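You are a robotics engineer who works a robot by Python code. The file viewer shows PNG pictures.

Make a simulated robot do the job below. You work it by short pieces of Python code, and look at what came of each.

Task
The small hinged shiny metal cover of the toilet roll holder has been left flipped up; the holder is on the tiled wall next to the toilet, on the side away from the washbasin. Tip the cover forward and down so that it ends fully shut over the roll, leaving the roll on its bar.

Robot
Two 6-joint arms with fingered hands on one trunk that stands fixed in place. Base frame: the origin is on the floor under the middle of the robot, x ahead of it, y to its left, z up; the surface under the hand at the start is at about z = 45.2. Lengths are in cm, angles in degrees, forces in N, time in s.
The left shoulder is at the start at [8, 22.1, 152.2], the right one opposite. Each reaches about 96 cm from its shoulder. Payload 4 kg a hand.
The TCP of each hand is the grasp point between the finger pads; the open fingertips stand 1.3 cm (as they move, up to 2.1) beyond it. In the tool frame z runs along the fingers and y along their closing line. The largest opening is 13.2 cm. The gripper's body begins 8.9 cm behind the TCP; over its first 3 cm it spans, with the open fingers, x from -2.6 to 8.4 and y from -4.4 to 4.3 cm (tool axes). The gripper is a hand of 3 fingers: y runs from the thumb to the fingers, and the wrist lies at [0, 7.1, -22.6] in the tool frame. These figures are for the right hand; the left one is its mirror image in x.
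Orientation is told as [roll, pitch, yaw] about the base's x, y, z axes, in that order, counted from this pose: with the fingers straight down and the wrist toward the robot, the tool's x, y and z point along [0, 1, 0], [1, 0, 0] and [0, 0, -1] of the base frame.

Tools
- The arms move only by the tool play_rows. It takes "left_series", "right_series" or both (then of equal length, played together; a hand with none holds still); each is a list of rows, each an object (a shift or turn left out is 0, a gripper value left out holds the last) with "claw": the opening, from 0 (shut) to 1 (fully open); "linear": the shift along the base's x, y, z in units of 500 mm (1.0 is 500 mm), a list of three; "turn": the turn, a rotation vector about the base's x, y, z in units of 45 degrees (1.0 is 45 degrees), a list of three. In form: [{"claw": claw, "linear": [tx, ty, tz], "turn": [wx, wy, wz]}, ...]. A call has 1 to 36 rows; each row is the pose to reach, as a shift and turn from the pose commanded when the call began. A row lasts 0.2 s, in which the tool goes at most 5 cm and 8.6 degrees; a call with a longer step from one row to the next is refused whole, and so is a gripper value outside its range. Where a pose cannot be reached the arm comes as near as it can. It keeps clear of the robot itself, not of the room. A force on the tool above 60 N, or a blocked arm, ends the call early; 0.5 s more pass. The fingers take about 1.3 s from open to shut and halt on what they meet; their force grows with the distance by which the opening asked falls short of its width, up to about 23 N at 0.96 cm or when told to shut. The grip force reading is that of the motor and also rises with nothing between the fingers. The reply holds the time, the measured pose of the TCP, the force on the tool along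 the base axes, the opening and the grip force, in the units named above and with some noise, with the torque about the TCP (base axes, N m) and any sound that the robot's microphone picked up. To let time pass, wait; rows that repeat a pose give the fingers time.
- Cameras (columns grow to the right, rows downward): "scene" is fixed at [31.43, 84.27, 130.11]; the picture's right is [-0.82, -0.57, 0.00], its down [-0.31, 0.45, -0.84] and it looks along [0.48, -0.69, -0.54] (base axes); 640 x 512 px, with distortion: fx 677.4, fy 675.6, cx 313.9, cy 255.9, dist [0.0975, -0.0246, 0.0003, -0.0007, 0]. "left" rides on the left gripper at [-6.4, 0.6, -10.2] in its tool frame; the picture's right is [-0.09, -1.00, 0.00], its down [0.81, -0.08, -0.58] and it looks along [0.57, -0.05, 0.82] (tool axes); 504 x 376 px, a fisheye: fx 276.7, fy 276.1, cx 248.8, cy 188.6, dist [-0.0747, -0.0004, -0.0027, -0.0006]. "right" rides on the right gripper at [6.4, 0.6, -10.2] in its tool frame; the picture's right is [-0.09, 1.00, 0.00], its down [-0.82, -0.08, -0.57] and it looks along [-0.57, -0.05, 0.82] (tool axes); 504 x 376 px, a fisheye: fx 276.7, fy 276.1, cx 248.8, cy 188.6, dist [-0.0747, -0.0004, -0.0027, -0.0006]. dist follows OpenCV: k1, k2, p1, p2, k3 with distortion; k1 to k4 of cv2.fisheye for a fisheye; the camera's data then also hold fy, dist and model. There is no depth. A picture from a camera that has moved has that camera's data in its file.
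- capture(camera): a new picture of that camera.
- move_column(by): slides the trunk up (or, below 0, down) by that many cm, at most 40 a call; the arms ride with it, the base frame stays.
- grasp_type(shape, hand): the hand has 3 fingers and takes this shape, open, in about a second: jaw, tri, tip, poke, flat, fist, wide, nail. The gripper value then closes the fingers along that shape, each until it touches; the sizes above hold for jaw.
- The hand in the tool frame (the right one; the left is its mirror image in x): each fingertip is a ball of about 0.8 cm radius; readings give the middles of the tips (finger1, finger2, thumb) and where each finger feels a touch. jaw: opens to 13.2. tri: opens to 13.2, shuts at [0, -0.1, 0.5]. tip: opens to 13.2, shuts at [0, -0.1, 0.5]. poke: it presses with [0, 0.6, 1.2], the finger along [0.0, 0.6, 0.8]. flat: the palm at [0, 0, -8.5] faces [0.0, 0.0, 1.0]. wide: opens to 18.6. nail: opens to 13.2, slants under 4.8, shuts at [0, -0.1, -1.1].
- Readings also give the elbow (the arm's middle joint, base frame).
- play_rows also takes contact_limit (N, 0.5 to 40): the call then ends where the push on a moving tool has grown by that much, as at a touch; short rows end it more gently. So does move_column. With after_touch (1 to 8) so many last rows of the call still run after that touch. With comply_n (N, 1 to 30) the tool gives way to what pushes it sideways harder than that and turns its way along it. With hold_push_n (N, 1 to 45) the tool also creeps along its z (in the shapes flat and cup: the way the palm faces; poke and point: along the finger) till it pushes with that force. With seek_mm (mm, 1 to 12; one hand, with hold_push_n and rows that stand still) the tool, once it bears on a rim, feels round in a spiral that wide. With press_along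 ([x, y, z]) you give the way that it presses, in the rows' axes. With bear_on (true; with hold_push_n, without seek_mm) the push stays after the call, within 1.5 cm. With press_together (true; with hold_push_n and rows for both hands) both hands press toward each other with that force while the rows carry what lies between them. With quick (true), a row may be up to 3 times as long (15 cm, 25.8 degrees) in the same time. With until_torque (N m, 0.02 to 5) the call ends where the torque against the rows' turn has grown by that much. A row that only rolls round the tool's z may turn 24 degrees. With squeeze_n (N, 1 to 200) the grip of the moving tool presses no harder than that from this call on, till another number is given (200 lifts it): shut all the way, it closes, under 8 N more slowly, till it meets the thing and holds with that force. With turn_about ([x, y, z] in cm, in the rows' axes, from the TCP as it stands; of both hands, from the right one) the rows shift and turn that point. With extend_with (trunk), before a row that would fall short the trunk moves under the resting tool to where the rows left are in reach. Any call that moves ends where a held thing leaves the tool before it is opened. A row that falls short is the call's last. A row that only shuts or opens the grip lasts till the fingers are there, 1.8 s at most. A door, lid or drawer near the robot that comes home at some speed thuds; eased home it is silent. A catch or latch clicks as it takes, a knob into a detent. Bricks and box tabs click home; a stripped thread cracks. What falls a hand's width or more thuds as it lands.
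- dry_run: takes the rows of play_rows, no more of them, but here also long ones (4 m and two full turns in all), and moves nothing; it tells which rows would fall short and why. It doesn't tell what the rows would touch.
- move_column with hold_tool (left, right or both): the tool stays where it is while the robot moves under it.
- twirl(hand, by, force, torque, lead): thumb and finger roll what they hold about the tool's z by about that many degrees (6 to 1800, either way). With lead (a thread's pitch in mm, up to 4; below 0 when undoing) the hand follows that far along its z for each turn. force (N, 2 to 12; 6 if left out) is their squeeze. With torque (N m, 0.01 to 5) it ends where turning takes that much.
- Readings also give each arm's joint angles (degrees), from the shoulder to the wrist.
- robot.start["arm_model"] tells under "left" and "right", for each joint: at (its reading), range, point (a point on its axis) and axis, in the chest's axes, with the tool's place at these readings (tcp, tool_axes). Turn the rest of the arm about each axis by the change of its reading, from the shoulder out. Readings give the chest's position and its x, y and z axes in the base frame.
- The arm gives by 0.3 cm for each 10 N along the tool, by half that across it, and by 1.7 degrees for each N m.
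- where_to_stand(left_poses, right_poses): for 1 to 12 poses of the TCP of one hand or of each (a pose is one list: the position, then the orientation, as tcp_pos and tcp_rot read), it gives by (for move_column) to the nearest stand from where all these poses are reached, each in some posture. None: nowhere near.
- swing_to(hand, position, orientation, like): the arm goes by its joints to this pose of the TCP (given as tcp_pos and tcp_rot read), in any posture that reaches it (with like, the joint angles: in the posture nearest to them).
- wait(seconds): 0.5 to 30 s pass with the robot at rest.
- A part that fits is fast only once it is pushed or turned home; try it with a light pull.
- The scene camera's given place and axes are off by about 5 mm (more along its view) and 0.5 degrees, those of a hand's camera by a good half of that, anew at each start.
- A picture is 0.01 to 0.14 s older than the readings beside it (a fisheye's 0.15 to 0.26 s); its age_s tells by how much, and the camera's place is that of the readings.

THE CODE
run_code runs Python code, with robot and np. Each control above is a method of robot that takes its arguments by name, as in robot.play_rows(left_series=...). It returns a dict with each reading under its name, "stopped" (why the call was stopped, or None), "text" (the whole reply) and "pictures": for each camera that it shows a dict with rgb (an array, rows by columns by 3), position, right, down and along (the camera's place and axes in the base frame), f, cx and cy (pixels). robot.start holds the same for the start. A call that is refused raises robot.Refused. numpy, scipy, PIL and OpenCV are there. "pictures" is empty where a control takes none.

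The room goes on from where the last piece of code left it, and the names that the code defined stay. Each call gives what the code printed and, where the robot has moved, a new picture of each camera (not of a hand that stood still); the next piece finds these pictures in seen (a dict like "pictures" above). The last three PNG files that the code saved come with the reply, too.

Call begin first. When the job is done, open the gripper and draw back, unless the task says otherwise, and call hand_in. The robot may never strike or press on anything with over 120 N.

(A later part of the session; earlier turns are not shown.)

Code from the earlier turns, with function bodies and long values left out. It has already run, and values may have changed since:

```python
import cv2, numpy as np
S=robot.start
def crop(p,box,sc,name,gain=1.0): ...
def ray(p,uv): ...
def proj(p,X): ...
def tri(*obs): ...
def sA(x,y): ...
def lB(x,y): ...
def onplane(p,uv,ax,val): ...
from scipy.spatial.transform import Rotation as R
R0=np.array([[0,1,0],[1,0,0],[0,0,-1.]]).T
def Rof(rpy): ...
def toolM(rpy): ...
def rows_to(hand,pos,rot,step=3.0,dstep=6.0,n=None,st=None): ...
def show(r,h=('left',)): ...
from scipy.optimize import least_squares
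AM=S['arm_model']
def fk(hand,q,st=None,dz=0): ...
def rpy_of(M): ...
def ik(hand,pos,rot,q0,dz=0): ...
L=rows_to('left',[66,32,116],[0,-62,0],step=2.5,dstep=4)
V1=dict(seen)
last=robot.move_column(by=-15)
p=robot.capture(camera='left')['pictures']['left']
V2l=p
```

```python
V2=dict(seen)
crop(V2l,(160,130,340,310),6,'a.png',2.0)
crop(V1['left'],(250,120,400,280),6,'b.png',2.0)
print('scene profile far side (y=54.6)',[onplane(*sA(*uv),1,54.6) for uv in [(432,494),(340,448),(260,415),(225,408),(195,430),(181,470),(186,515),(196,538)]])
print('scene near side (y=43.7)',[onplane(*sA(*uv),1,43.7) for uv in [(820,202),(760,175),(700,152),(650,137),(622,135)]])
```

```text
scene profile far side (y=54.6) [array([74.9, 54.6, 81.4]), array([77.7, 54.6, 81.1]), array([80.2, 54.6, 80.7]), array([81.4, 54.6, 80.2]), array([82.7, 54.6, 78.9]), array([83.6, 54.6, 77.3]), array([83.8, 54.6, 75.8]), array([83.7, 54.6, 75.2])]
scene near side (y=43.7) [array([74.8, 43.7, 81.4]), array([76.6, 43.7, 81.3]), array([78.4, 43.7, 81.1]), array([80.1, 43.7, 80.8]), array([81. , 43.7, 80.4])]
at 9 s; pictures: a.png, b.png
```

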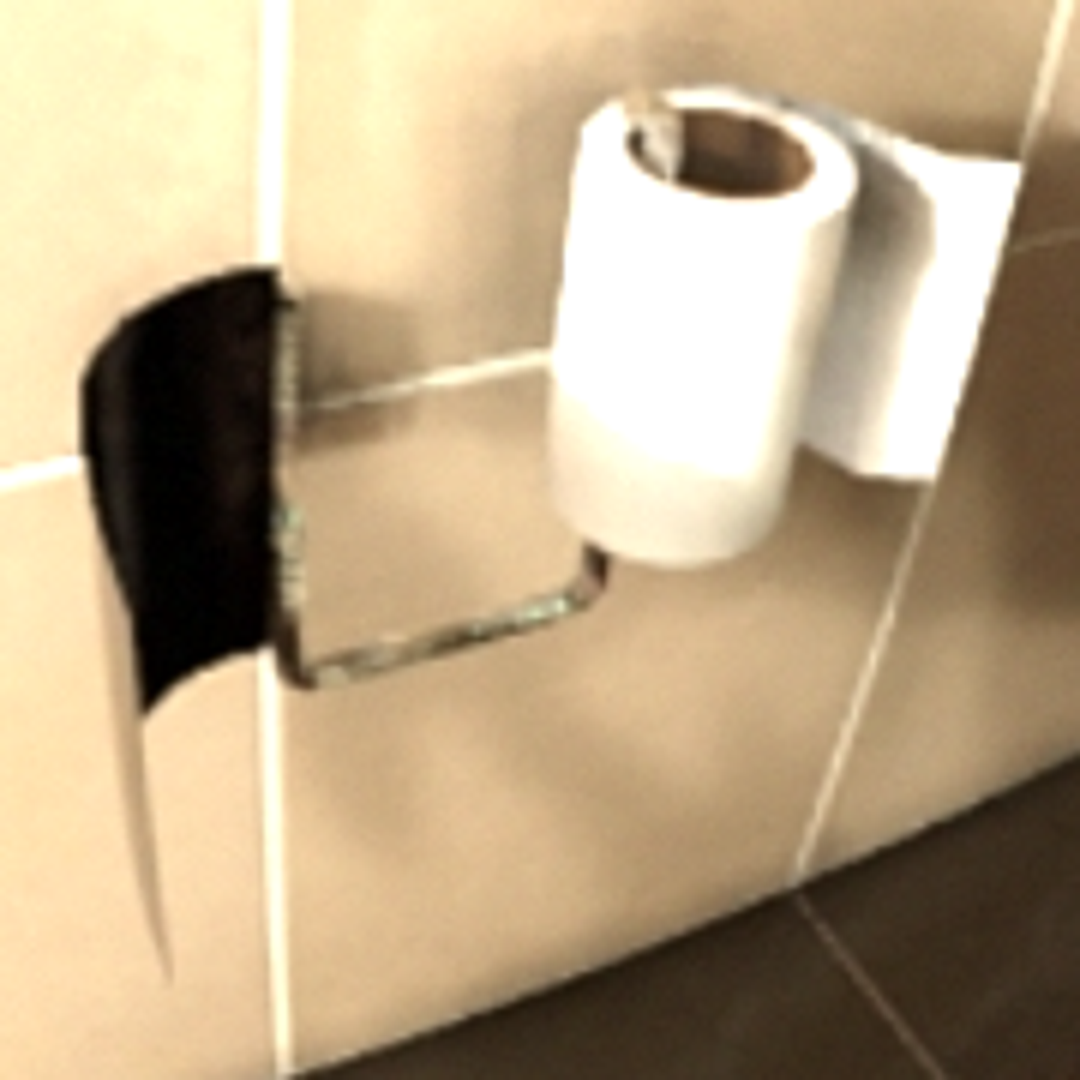

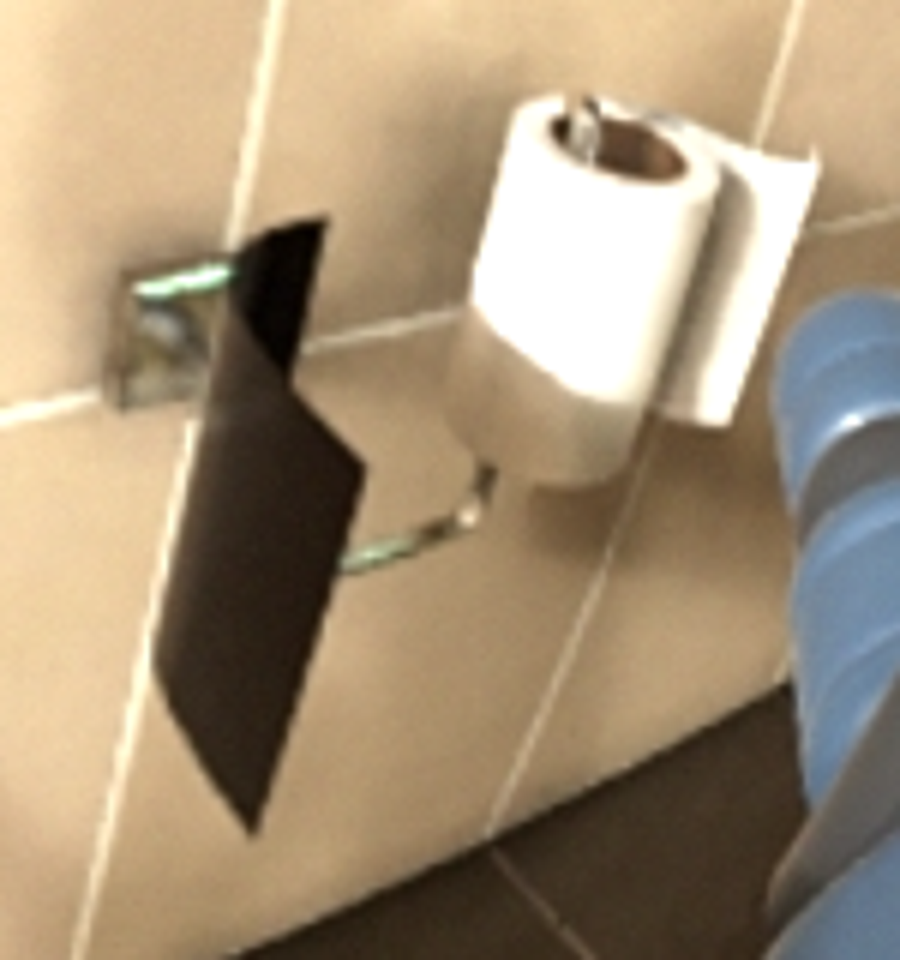

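```python
def l2(x,y): return (V2l,(160+x/6-.5,130+y/6-.5))
def l1(x,y): return (V1['left'],(250+x/6-.5,120+y/6-.5))
print('free near',tri(sA(820,202),lB(538,637),l1(365,465),l2(133,620)))
print('free far',tri(sA(432,494),lB(468,890),l1(254,838),l2(170,985)))
print('hinge near',tri(lB(332,385),l1(328,216),l2(280,268)))
print('hinge far/wire corner',tri(sA(180,560),l2(300,680)))
print('wire low corner',tri(sA(235,832),l2(598,590),l1(480,515)))
print('roll end centre',tri(lB(505,192),l1(618,145),l2(718,155)))
print('roll rim',[onplane(*l2(*uv),1,42.6) for uv in [(582,135),(720,88),(857,180),(760,228)]])
last=robot.grasp_type(shape='poke',hand='left');print(last['text'])
```

```text
free near (array([74.98, 43.68, 81.58]), [0.27, 0.08, 0.16, 0.09])
free far (array([75.09, 54.58, 81.63]), [0.28, 0.1, 0.07, 0.21])
hinge near (array([83.8 , 43.79, 75.82]), [0.02, 0.05, 0.05])
hinge far/wire corner (array([83.07, 55.41, 75.61]), [0.04, 0.04])
wire low corner (array([83.32, 55.55, 66.95]), [0.05, 0.12, 0.11])
roll end centre (array([83.42, 42.69, 65.5 ]), [0.16, 0.03, 0.12])
roll rim [array([84.9, 42.6, 68.3]), array([86. , 42.6, 63.8]), array([81.2, 42.6, 63.3]), array([80.1, 42.6, 66.7])]
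clock: 10.1
left_tcp_pos: [66.01, 32.07, 80.79]
left_tcp_rot: [0.2, -62.0, -0.1]
left_ft_force: [0.6, -1.0, -0.7]
left_wrist_torque: [0.02, 0.02, 0.0]
left_grip_width: 0.0
left_grasp_force: 0.1
left_shape: poke
left_fingertips: [[-1.22, 1.43, -2.1], [1.19, 1.44, -2.04], [0.05, 2.65, -1.26]]
left_joint angles: [13.5, 12.7, 0.0, 111.9, 5.1, -103.0, -11.5]
left_elbow: [19.68, 24.8, 81.48]
right_tcp_pos: [55.16, 9.42, 61.76]
right_tcp_rot: [-0.1, 0.1, 0.0]
right_ft_force: [0.1, 0.2, 0.0]
right_wrist_torque: [-0.02, 0.01, 0.03]
right_grip_width: 13.2
right_grasp_force: 0.2
right_shape: jaw
right_fingertips: [[1.25, 7.46, 0.49], [-1.21, 7.43, 0.46], [-0.01, -7.5, 0.36]]
right_joint angles: [-30.2, 45.3, 0.0, 35.9, 20.9, -115.5, 33.4]
right_elbow: [33.32, -7.29, 93.71]
trunk travel left (down, up): [-42.5, 41.5]
chest position: [0.37, 0.32, 117.17]
chest axes: [[1.0, 0.0, -0.0029], [0.0, 1.0, -0.0011], [0.0029, 0.0011, 1.0]]
at 10 s; pictures: scene, left
```

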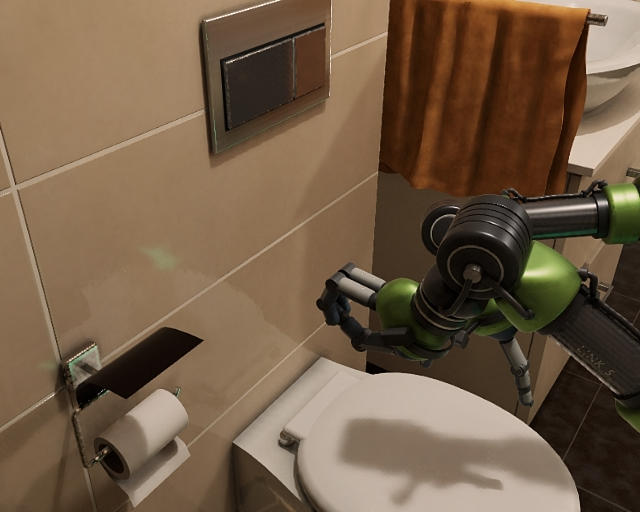

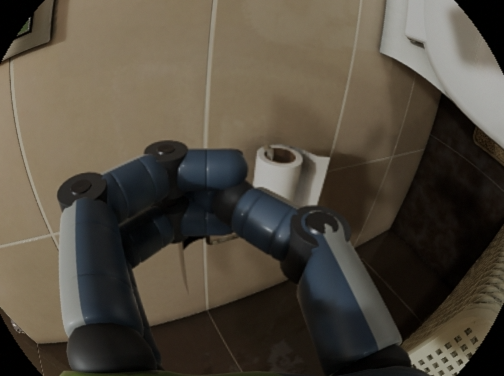

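```python
last=robot.grasp_type(shape='jaw',hand='left')
last=robot.play_rows(left_series=[{'claw':0.55}]*4)
print(last['left_fingertips'],last['left_grip_width'])
def tips(r):
    M=toolM(r['left_tcp_rot']);return (np.array(r['left_tcp_pos'])+np.array(r['left_fingertips'])@M.T).round(2)
FT=np.array(last['left_fingertips'])[:2].mean(0);print(FT)
def tcp_for(tip,rot): return np.array(tip,float)-toolM(rot)@FT
rot=[0,-62,0]
for tip in ([68,49.1,84.5],[76.9,49.1,84.5]):
    print(tcp_for(tip,rot),ik('left',tcp_for(tip,rot),rot,last['left_joint angles']))
print(ik('left',tcp_for([79.5,49.1,67.5],[0,-72,0]),[0,-72,0],last['left_joint angles']))
L=rows_to('left',tcp_for([68,49.1,84.5],rot),rot,step=1.5)
print(robot.dry_run(left_series=L)['text'])
last=robot.play_rows(left_series=L);show(last);print(tips(last))
```

```text
[[-1.2, 4.38, 0.52], [1.21, 4.39, 0.55], [-0.03, -4.42, 0.31]] 7.26
[0.005 4.385 0.535]
[65.46899024 49.095      80.87944209] (array([  33.2,   21.9,    0. ,   98.2,   12. , -101.2,  -28.9]), 0.0, array([23., 32., 84.]))
[74.36899024 49.095      80.87944209] (array([ 28.3,  33.2,   0. ,  79.7,  10.2, -93.3, -25.9]), 0.0, array([29., 33., 88.]))
(array([ 28. ,  35.4,   0. ,  41.2,  19.1, -49.3, -37. ]), 0.0, array([30., 34., 89.]))
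every row is in reach
left fingertips at the last pose, as now bent (base frame): [[68.0, 48.0, 84.6], [68.0, 50.4, 84.6], [63.7, 49.2, 76.7]]
stopped: None
left pos [65.5, 49.36, 80.85] rot [0.1, -62.1, -0.2] F [-0.1, 0.3, 0.2] T [0.0, -0.02, -0.02] elbow [22.82, 32.07, 83.85] q [33.7, 21.8, 0.0, 98.9, 12.3, -101.6, -29.3]
chest [0.41, 0.19, 117.23] t 16.9
[[68.01 48.15 84.48]
 [68.04 50.56 84.47]
 [63.71 49.34 76.8 ]]
at 17 s; pictures: scene, left
```

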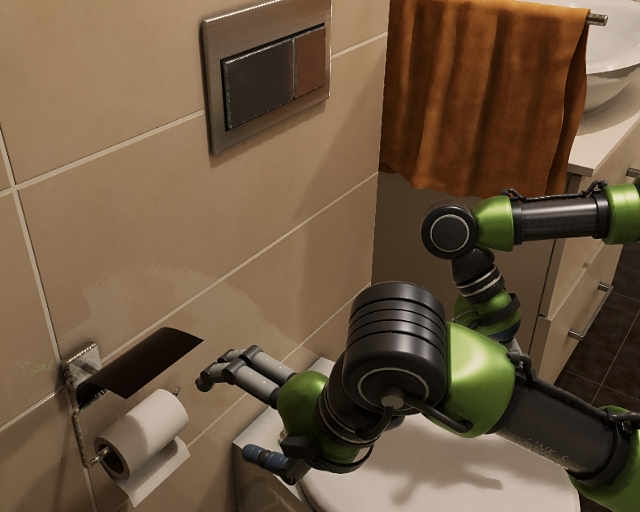

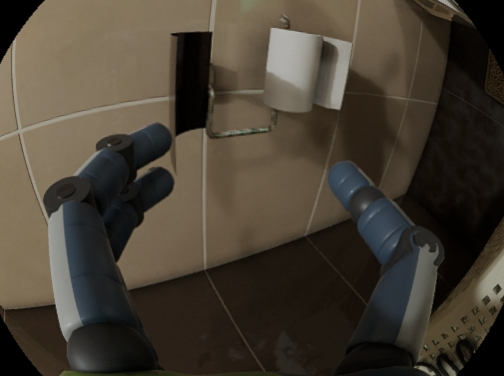

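```python
L=rows_to('left',tcp_for([77.2,49.1,84.3],rot),rot,step=0.8)
last=robot.play_rows(left_series=L,contact_limit=4);show(last);print(tips(last))
if not last['stopped']:
    L=rows_to('left',tcp_for([77.2,49.1,82.6],rot),rot,step=0.3)
    last=robot.play_rows(left_series=L,contact_limit=3);show(last);print(tips(last))
print(last['text'])
```

```text
stopped: None
left pos [74.58, 49.08, 80.7] rot [0.3, -62.0, -0.2] F [0.0, 0.2, -0.1] T [-0.01, 0.01, 0.0] elbow [28.87, 33.45, 87.79] q [28.3, 32.8, 0.0, 80.5, 10.2, -93.4, -26.0]
chest [0.45, 0.17, 117.23] t 21.0
[[77.1  47.87 84.32]
 [77.13 50.28 84.32]
 [72.78 49.06 76.65]]
stopped: None
left pos [74.56, 48.97, 78.98] rot [0.3, -62.0, -0.1] F [-0.2, -0.3, -0.4] T [-0.01, 0.02, 0.01] elbow [28.38, 33.08, 87.46] q [28.3, 32.1, 0.0, 78.6, 10.2, -90.9, -26.3]
chest [0.44, 0.17, 117.23] t 22.7
[[77.08 47.77 82.6 ]
 [77.1  50.18 82.6 ]
 [72.76 48.94 74.93]]
clock: 22.7
left_tcp_pos: [74.56, 48.97, 78.98]
left_tcp_rot: [0.3, -62.0, -0.1]
left_ft_force: [-0.2, -0.3, -0.4]
left_wrist_torque: [-0.01, 0.02, 0.01]
left_grip_width: 7.26
left_grasp_force: 0.0
left_shape: jaw
left_fingertips: [[-1.2, 4.38, 0.52], [1.21, 4.39, 0.55], [-0.03, -4.42, 0.31]]
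left_joint angles: [28.3, 32.1, 0.0, 78.6, 10.2, -90.9, -26.3]
left_elbow: [28.38, 33.08, 87.46]
right_tcp_pos: [55.19, 9.45, 61.77]
right_tcp_rot: [-0.1, 0.1, 0.0]
right_ft_force: [0.2, -0.6, 0.7]
right_wrist_torque: [0.02, 0.0, -0.01]
right_grip_width: 13.2
right_grasp_force: 0.0
right_shape: jaw
right_fingertips: [[1.25, 7.46, 0.49], [-1.21, 7.43, 0.46], [-0.01, -7.5, 0.36]]
right_joint angles: [-30.2, 45.1, 0.0, 36.1, 21.0, -115.6, 33.4]
right_elbow: [33.19, -7.51, 93.54]
left joints allow a turn about the tool's z of: [130.0, -200.0]
trunk travel left (down, up): [-42.5, 41.5]
chest position: [0.44, 0.17, 117.23]
chest axes: [[1.0, 0.0, -0.0032], [0.0, 1.0, -0.0016], [0.0032, 0.0016, 1.0]]
at 23 s; pictures: scene, left
```

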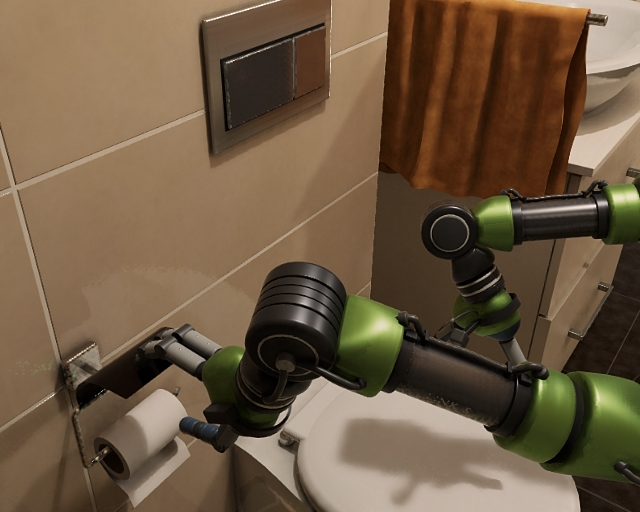

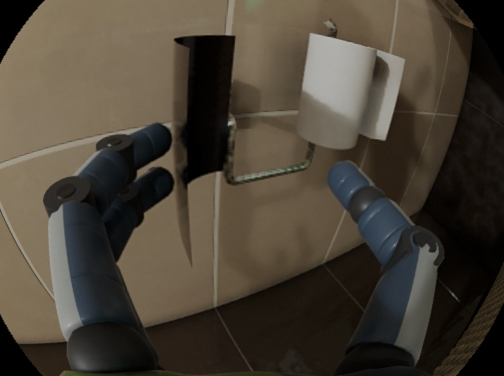

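```python
H=np.array([83.3,49.1,75.7])
def arc_tip(el,r=9.1): return H+r*np.array([-np.cos(np.radians(el)),0,np.sin(np.radians(el))])
def pitch_at(el): return float(np.interp(el,[-62,0,47],[-72,-64,-62]))
def arc_rows(els,r=9.1):
    p0=np.array(last['left_tcp_pos']);r0=Rof(last['left_tcp_rot']);rows=[]
    for el in els:
        ro=[0,pitch_at(el),0]
        rows.append({'linear':list((tcp_for(arc_tip(el,r),ro)-p0)/50),'turn':list(np.degrees((Rof(ro)*r0.inv()).as_rotvec())/45)})
    return rows
def polar(r):
    t=tips(r)[:2].mean(0)-H; return round(float(np.hypot(t[0],t[2])),2),round(float(np.degrees(np.arctan2(t[2],-t[0]))),1)
print(polar(last))
L=arc_rows(np.arange(46,4,-2.0))
print(robot.dry_run(left_series=L)['text'])
last=robot.play_rows(left_series=L,contact_limit=5);show(last);print(tips(last),polar(last))
print([l for l in last['text'].split('\n') if 'touch' in l or 'sound' in l or 'heard' in l])
```

```text
(9.28, 48.0)
every row is in reach
left fingertips at the last pose, as now bent (base frame): [[74.4, 47.9, 76.7], [74.4, 50.3, 76.7], [70.4, 49.1, 68.8]]
stopped: None
left pos [72.04, 49.04, 72.98] rot [-1.3, -63.7, 1.0] F [0.3, -0.4, 0.2] T [0.03, -0.03, -0.01] elbow [25.06, 31.86, 84.98] q [30.1, 25.8, 0.0, 77.9, 12.2, -83.1, -29.3]
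chest [0.42, 0.17, 117.23] t 27.3
[[74.44 47.87 76.69]
 [74.51 50.3  76.79]
 [70.36 48.97 68.88]] (8.89, 6.7)
[]
at 27 s; pictures: scene, left
```

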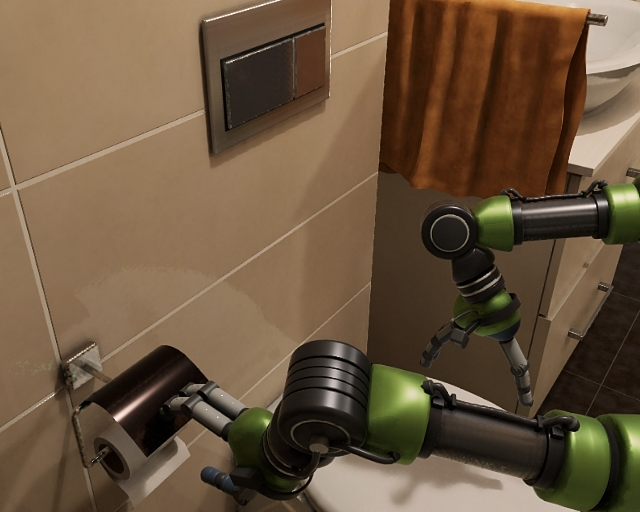

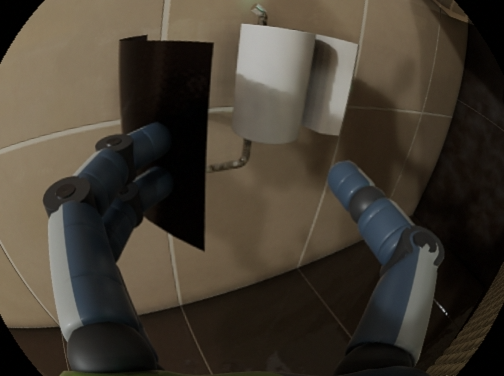

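```python
def edge_el(p,uv,y):
    X=onplane(p,uv,1,y)-H; return X+H, round(float(np.hypot(X[0],X[2])),2),round(float(np.degrees(np.arctan2(X[2],-X[0]))),1)
print(edge_el(seen['left'],(204,251),54.6))
L=arc_rows(np.arange(4,-36,-2.0),r=9.15)
print(robot.dry_run(left_series=L)['text'])
last=robot.play_rows(left_series=L,contact_limit=3);show(last);print(tips(last),polar(last))
print([l for l in last['text'].split('\n') if 'touch' in l or 'sound' in l or 'heard' in l])
```

```text
(array([73.3, 54.6, 74.4]), 10.08, -7.4)
every row is in reach
left fingertips at the last pose, as now bent (base frame): [[75.7, 47.9, 70.6], [75.7, 50.3, 70.7], [72.3, 49.1, 62.4]]
stopped: None
left pos [73.57, 49.24, 66.6] rot [0.5, -68.6, -0.1] F [-0.4, 0.8, 0.1] T [0.04, -0.02, -0.02] elbow [25.53, 32.08, 85.19] q [29.7, 25.9, 0.0, 64.6, 14.8, -65.6, -32.7]
chest [0.42, 0.17, 117.23] t 31.9
[[75.66 48.04 70.48]
 [75.7  50.47 70.62]
 [72.25 49.22 62.37]] (9.2, -34.1)
[]
at 32 s; pictures: scene, left
```

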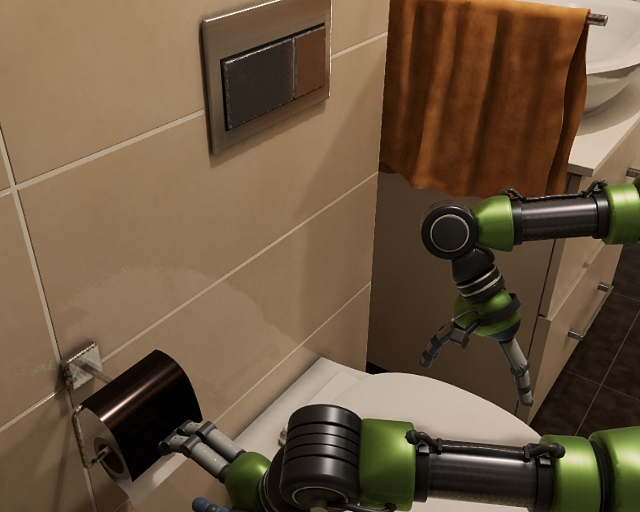

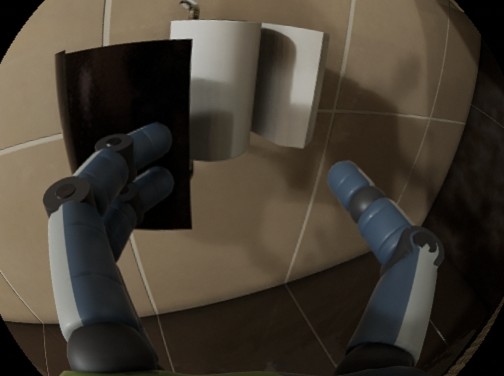

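```python
print(edge_el(seen['left'],(192,229),54.6),edge_el(seen['left'],(192,39),43.7),edge_el(seen['scene'],(132,481),54.6))
L=arc_rows(np.arange(-35,-60.1,-0.8),r=9.15)
print(len(L),robot.dry_run(left_series=L)['text'])
last=robot.play_rows(left_series=L,contact_limit=2);show(last);print(tips(last),polar(last))
print([l for l in last['text'].split('\n') if 'touch' in l or 'sound' in l or 'heard' in l])
w=robot.wait(seconds=1);print(w['text'])
```

```text
(array([76.5, 54.6, 68.7]), 9.76, -45.8) (array([78.6, 43.7, 68.2]), 8.85, -57.9) (array([76.7, 54.6, 67.9]), 10.22, -49.8)
32 every row is in reach
left fingertips at the last pose, as now bent (base frame): [[78.7, 47.8, 67.9], [78.7, 50.2, 68.0], [75.8, 49.0, 59.5]]
stopped: stopped in row 26 (left hand): the force on the tool changed by as much as was asked; the commanded pose now lies on the row's line, as far along as the tool got
left pos [75.78, 49.02, 64.65] rot [-0.4, -70.7, 0.1] F [-0.2, 0.1, 0.1] T [0.01, 0.02, 0.02] elbow [27.43, 32.85, 86.76] q [29.0, 30.0, 0.0, 53.4, 17.5, -57.0, -35.4]
chest [0.43, 0.17, 117.23] t 37.5
[[77.71 47.85 68.72]
 [77.77 50.25 68.74]
 [74.61 48.99 60.38]] (8.92, -51.4)
[]
clock: 38.5
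left_tcp_pos: [75.77, 49.04, 64.6]
left_tcp_rot: [-0.4, -70.7, 0.1]
left_ft_force: [-0.5, 0.5, 0.3]
left_mean force: [-0.06, -0.04, -0.13]
left_wrist_torque: [0.0, -0.01, -0.02]
left_grip_width: 7.29
left_grasp_force: 0.1
left_shape: jaw
left_fingertips: [[-1.17, 4.48, 0.48], [1.23, 4.52, 0.52], [-0.03, -4.42, 0.31]]
left_touch: [-, [1.51, 4.62, 1.42], -]
left_joint angles: [29.0, 30.0, 0.0, 53.2, 17.5, -57.0, -35.5]
left_elbow: [27.43, 32.85, 86.76]
right_tcp_pos: [55.19, 9.44, 61.77]
right_tcp_rot: [-0.1, 0.1, 0.0]
right_ft_force: [-0.4, 0.1, 0.3]
right_mean force: [-0.12, 0.06, 0.04]
right_wrist_torque: [0.01, 0.04, -0.02]
right_grip_width: 13.2
right_grasp_force: 0.0
right_shape: jaw
right_fingertips: [[1.25, 7.46, 0.49], [-1.21, 7.43, 0.46], [-0.01, -7.5, 0.36]]
right_joint angles: [-30.2, 45.2, 0.0, 36.1, 20.9, -115.6, 33.4]
right_elbow: [33.19, -7.51, 93.54]
trunk travel left (down, up): [-42.5, 41.5]
chest position: [0.43, 0.17, 117.23]
chest axes: [[1.0, 0.0, -0.0031], [0.0, 1.0, -0.0016], [0.0031, 0.0016, 1.0]]
at 38 s; pictures: scene, left
```

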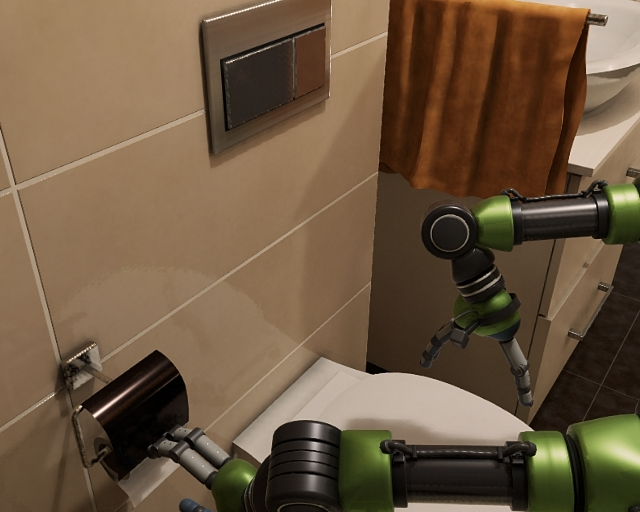

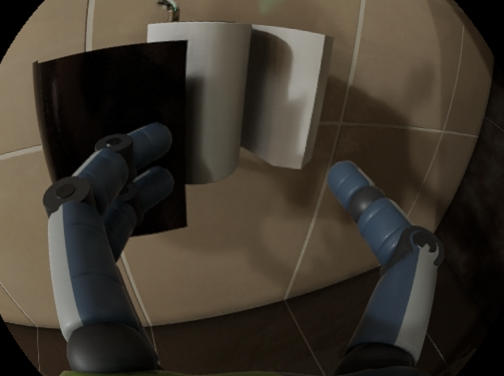

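```python
V3=dict(seen)
crop(seen['scene'],(50,330,230,512),6,'a.png',2.0)
crop(seen['left'],(20,0,350,250),3,'b.png',2.0)
print(tri((seen['scene'],(118.5,481)),(seen['left'],(187,227))))
print(tri((seen['scene'],(188,425)),(seen['left'],(187,40))))
```

```text
(array([78.96, 54.76, 66.76]), [0.16, 0.16])
(array([78.57, 43.94, 66.59]), [0.41, 0.41])
at 38 s; pictures: a.png, b.png
```

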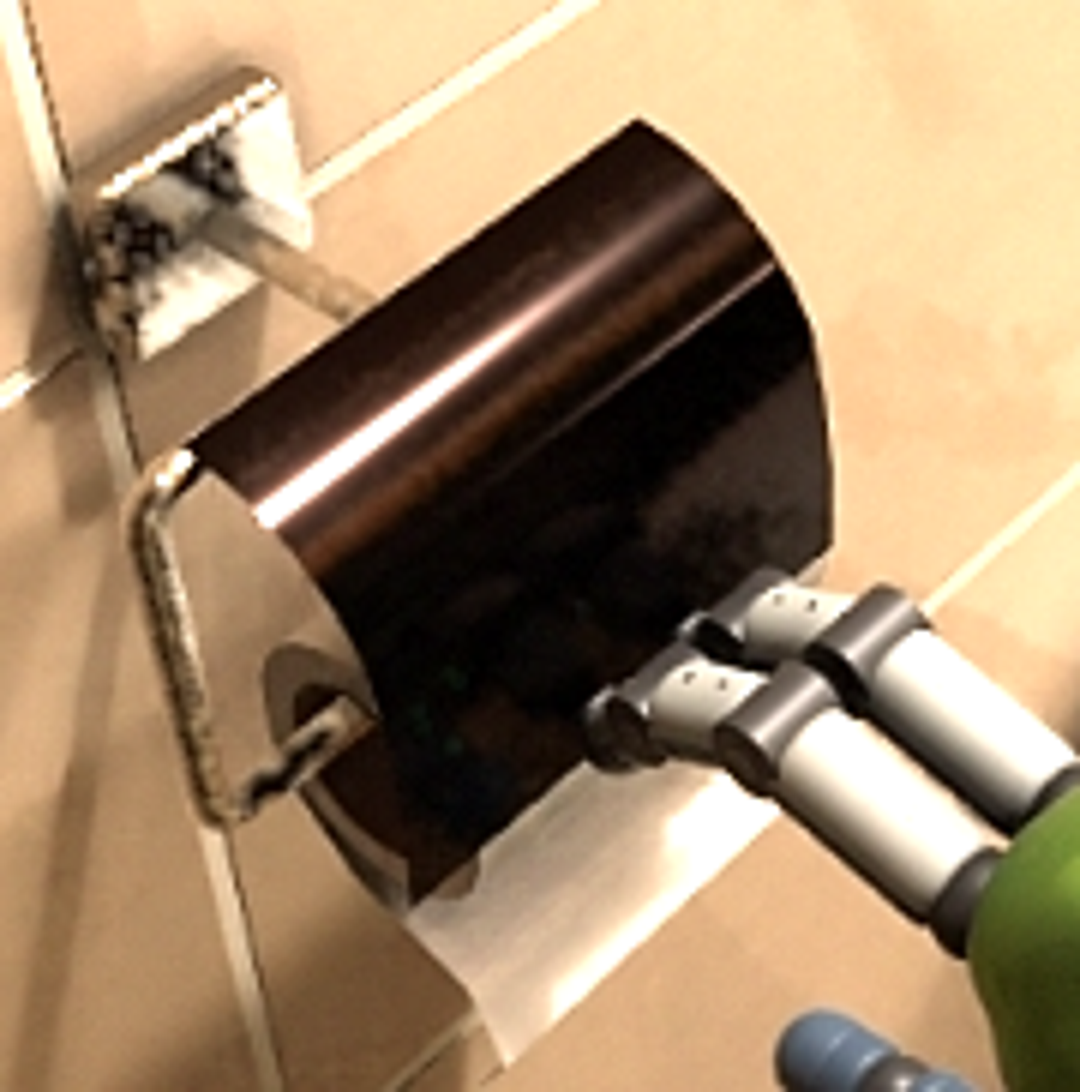

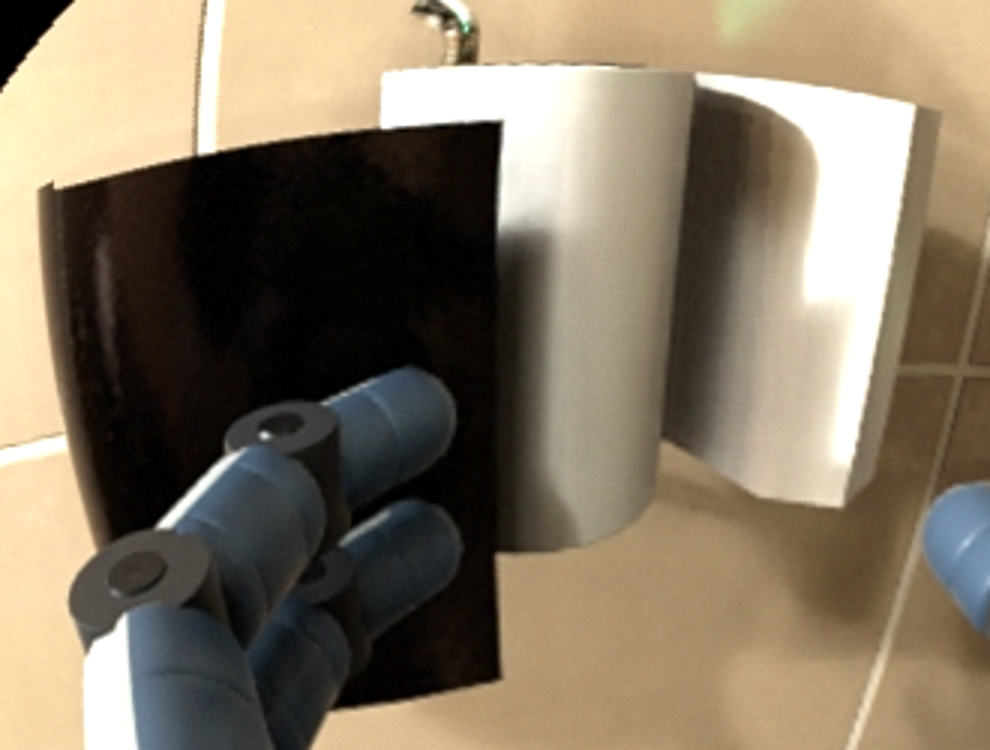

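```python
d=np.array([0.95,0,-0.3])
L=[{'linear':list(d*0.06*(i+1)/50)} for i in range(16)]
last=robot.play_rows(left_series=L,contact_limit=4);show(last);print(tips(last),polar(last),last['left_fingertips'])
print([l for l in last['text'].split('\n') if 'touch' in l or 'sound' in l or 'heard' in l])
w=robot.wait(seconds=1);print(w['left_mean force'],w['left_tcp_pos'],w.get('left_touch'))
p=robot.capture(camera='scene')['pictures']['scene']
crop(p,(50,330,230,512),6,'a.png',2.0)
```

```text
stopped: stopped in row 4 (left hand): the force on the tool changed by as much as was asked; the commanded pose now lies on the row's line, as far along as the tool got
left pos [75.73, 48.8, 64.44] rot [-0.4, -70.7, 0.1] F [0.2, 0.7, -1.1] T [-0.04, -0.04, 0.01] elbow [27.43, 32.85, 86.76] q [29.0, 30.0, 0.0, 53.2, 17.6, -56.9, -35.5]
chest [0.44, 0.17, 117.23] t 39.8
[[77.68 47.57 68.45]
 [77.63 50.04 68.43]
 [74.56 48.77 60.17]] (9.2, -52.1) [[-1.23, 4.43, 0.52], [1.24, 4.39, 0.47], [-0.03, -4.42, 0.31]]
[]
[-0.27, 0.02, 0.2] [75.77, 49.01, 64.46] None
at 41 s; pictures: scene, a.png
```

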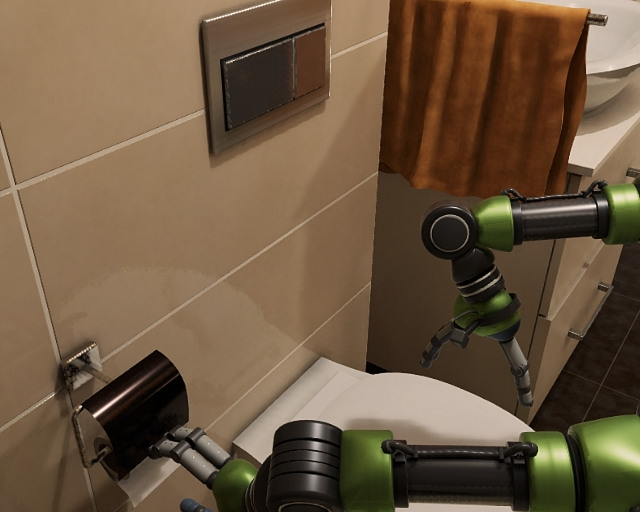

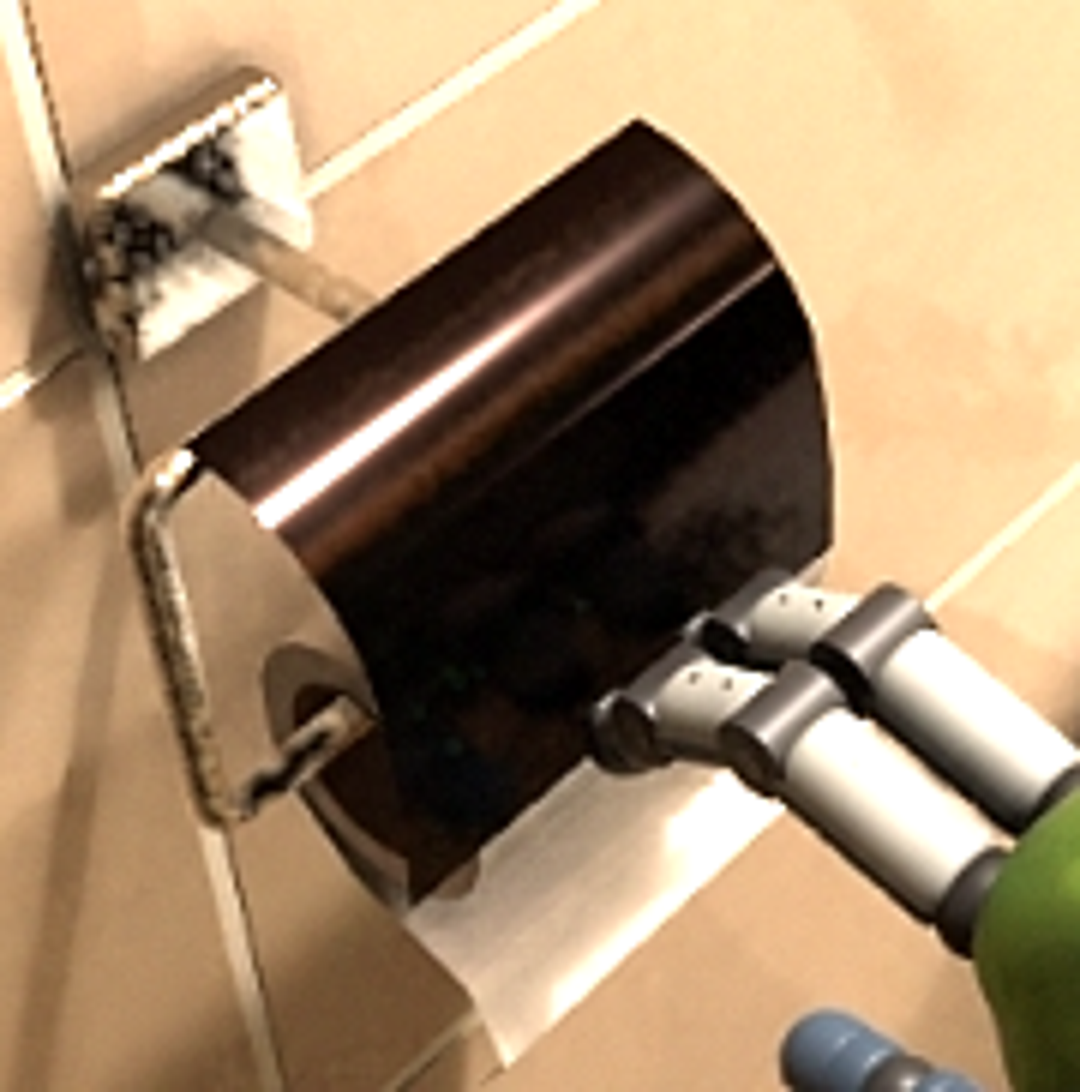

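```python
p0=np.array(last['left_tcp_pos'])
L=rows_to('left',p0+[-6,0,0.5],last['left_tcp_rot'],step=0.75)
last=robot.play_rows(left_series=L);show(last)
L=rows_to('left',[63,36,78],[0,-65,0],step=2)
for r_ in L: r_['claw']=1.0
print(robot.dry_run(left_series=L)['text'])
last=robot.play_rows(left_series=L);show(last)
last=robot.wait(seconds=3)
p=robot.capture(camera='scene')['pictures']['scene'];q=robot.capture(camera='left')['pictures']['left']
crop(p,(50,330,230,512),6,'a.png',2.0)
crop(q,(130,60,370,300),4,'b.png',2.0)
print(last['left_grip_width'])
```

```text
stopped: None
left pos [69.67, 49.02, 65.1] rot [-0.4, -70.6, 0.1] F [-0.3, -0.8, 0.0] T [0.03, -0.01, -0.01] elbow [21.69, 30.8, 83.13] q [32.4, 19.5, 0.0, 70.6, 17.9, -64.5, -36.7]
chest [0.41, 0.16, 117.23] t 43.2
every row is in reach
left fingertips at the last pose, as now bent (base frame): [[65.5, 34.8, 81.8], [65.4, 37.2, 81.8], [61.6, 36.0, 73.7]]
stopped: None
left pos [63.09, 35.96, 78.09] rot [0.3, -65.4, 0.2] F [0.4, 0.2, -0.6] T [0.04, 0.04, -0.02] elbow [15.41, 24.81, 80.12] q [20.2, 6.5, 0.0, 113.1, 8.3, -95.3, -17.3]
chest [0.28, 0.12, 117.21] t 45.6
13.14
at 49 s; pictures: scene, left, a.png, b.png
```

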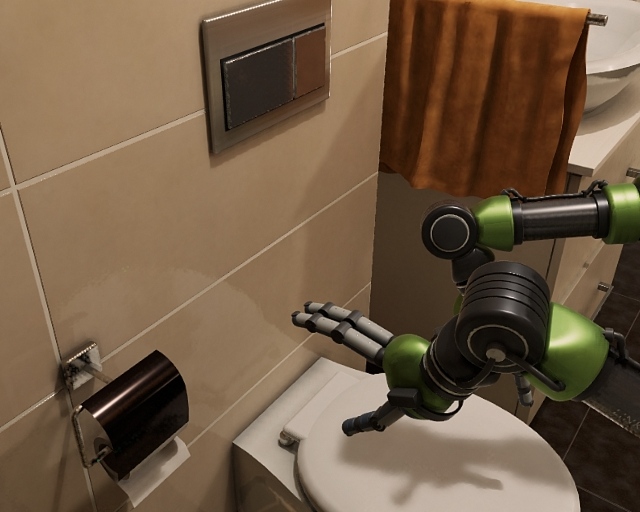

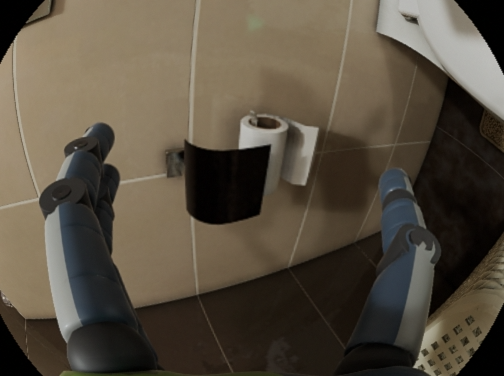

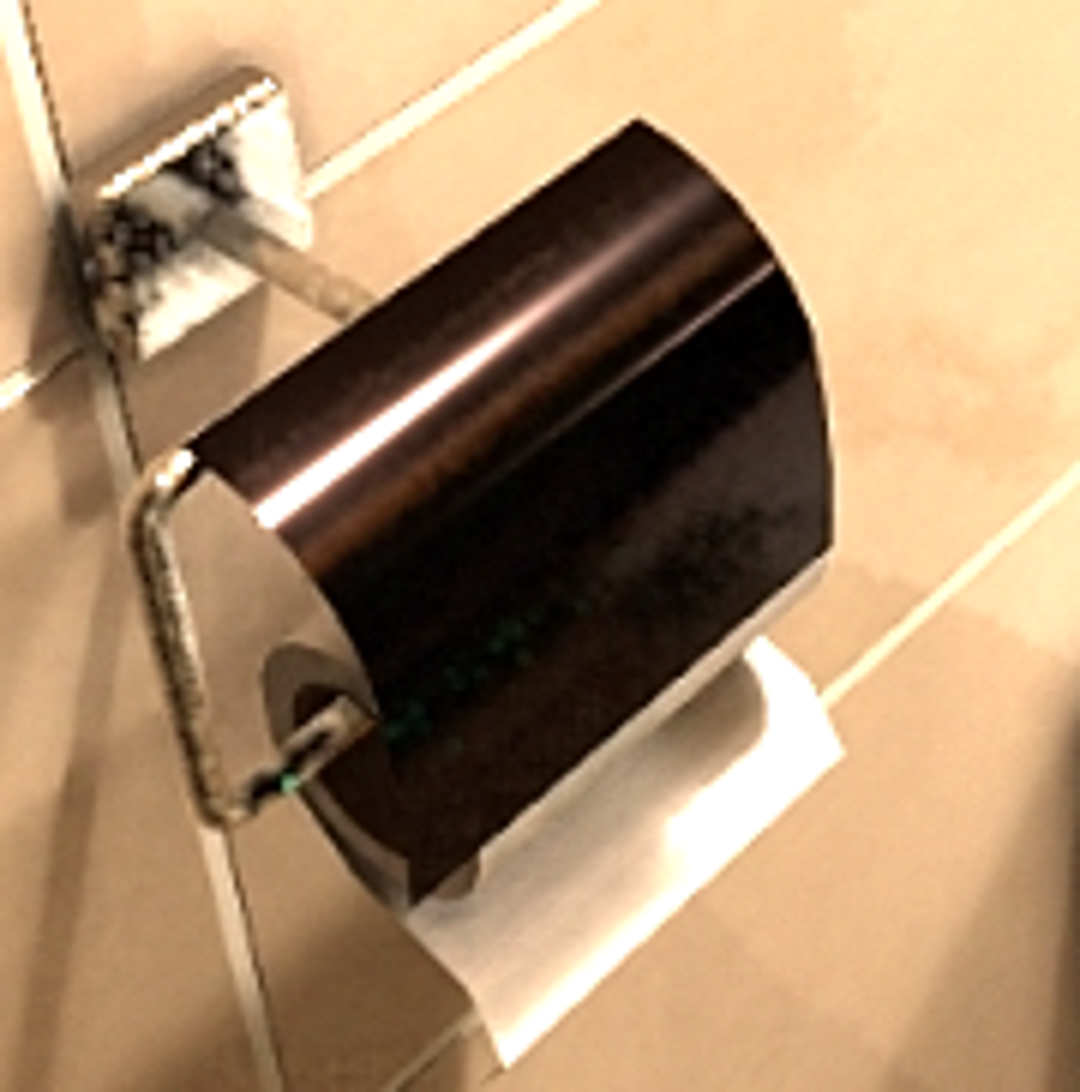

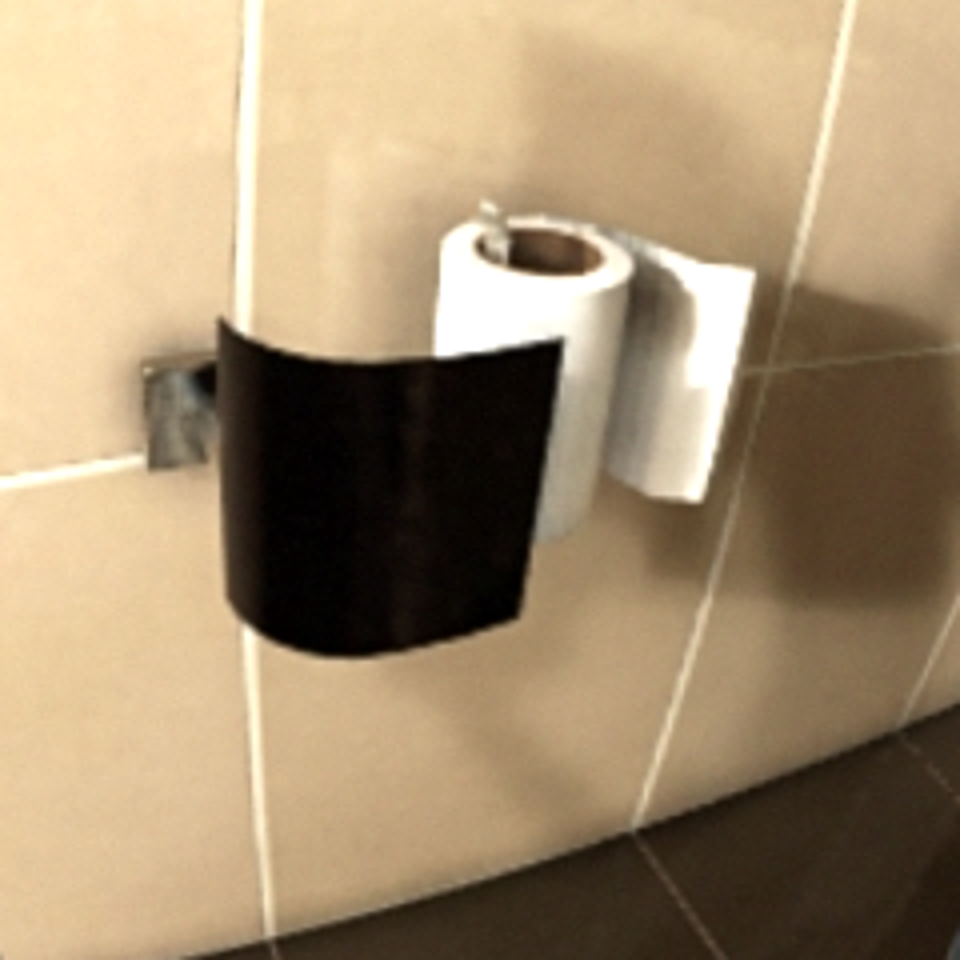

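Request:
hand_in()

```text
Handed in.
```

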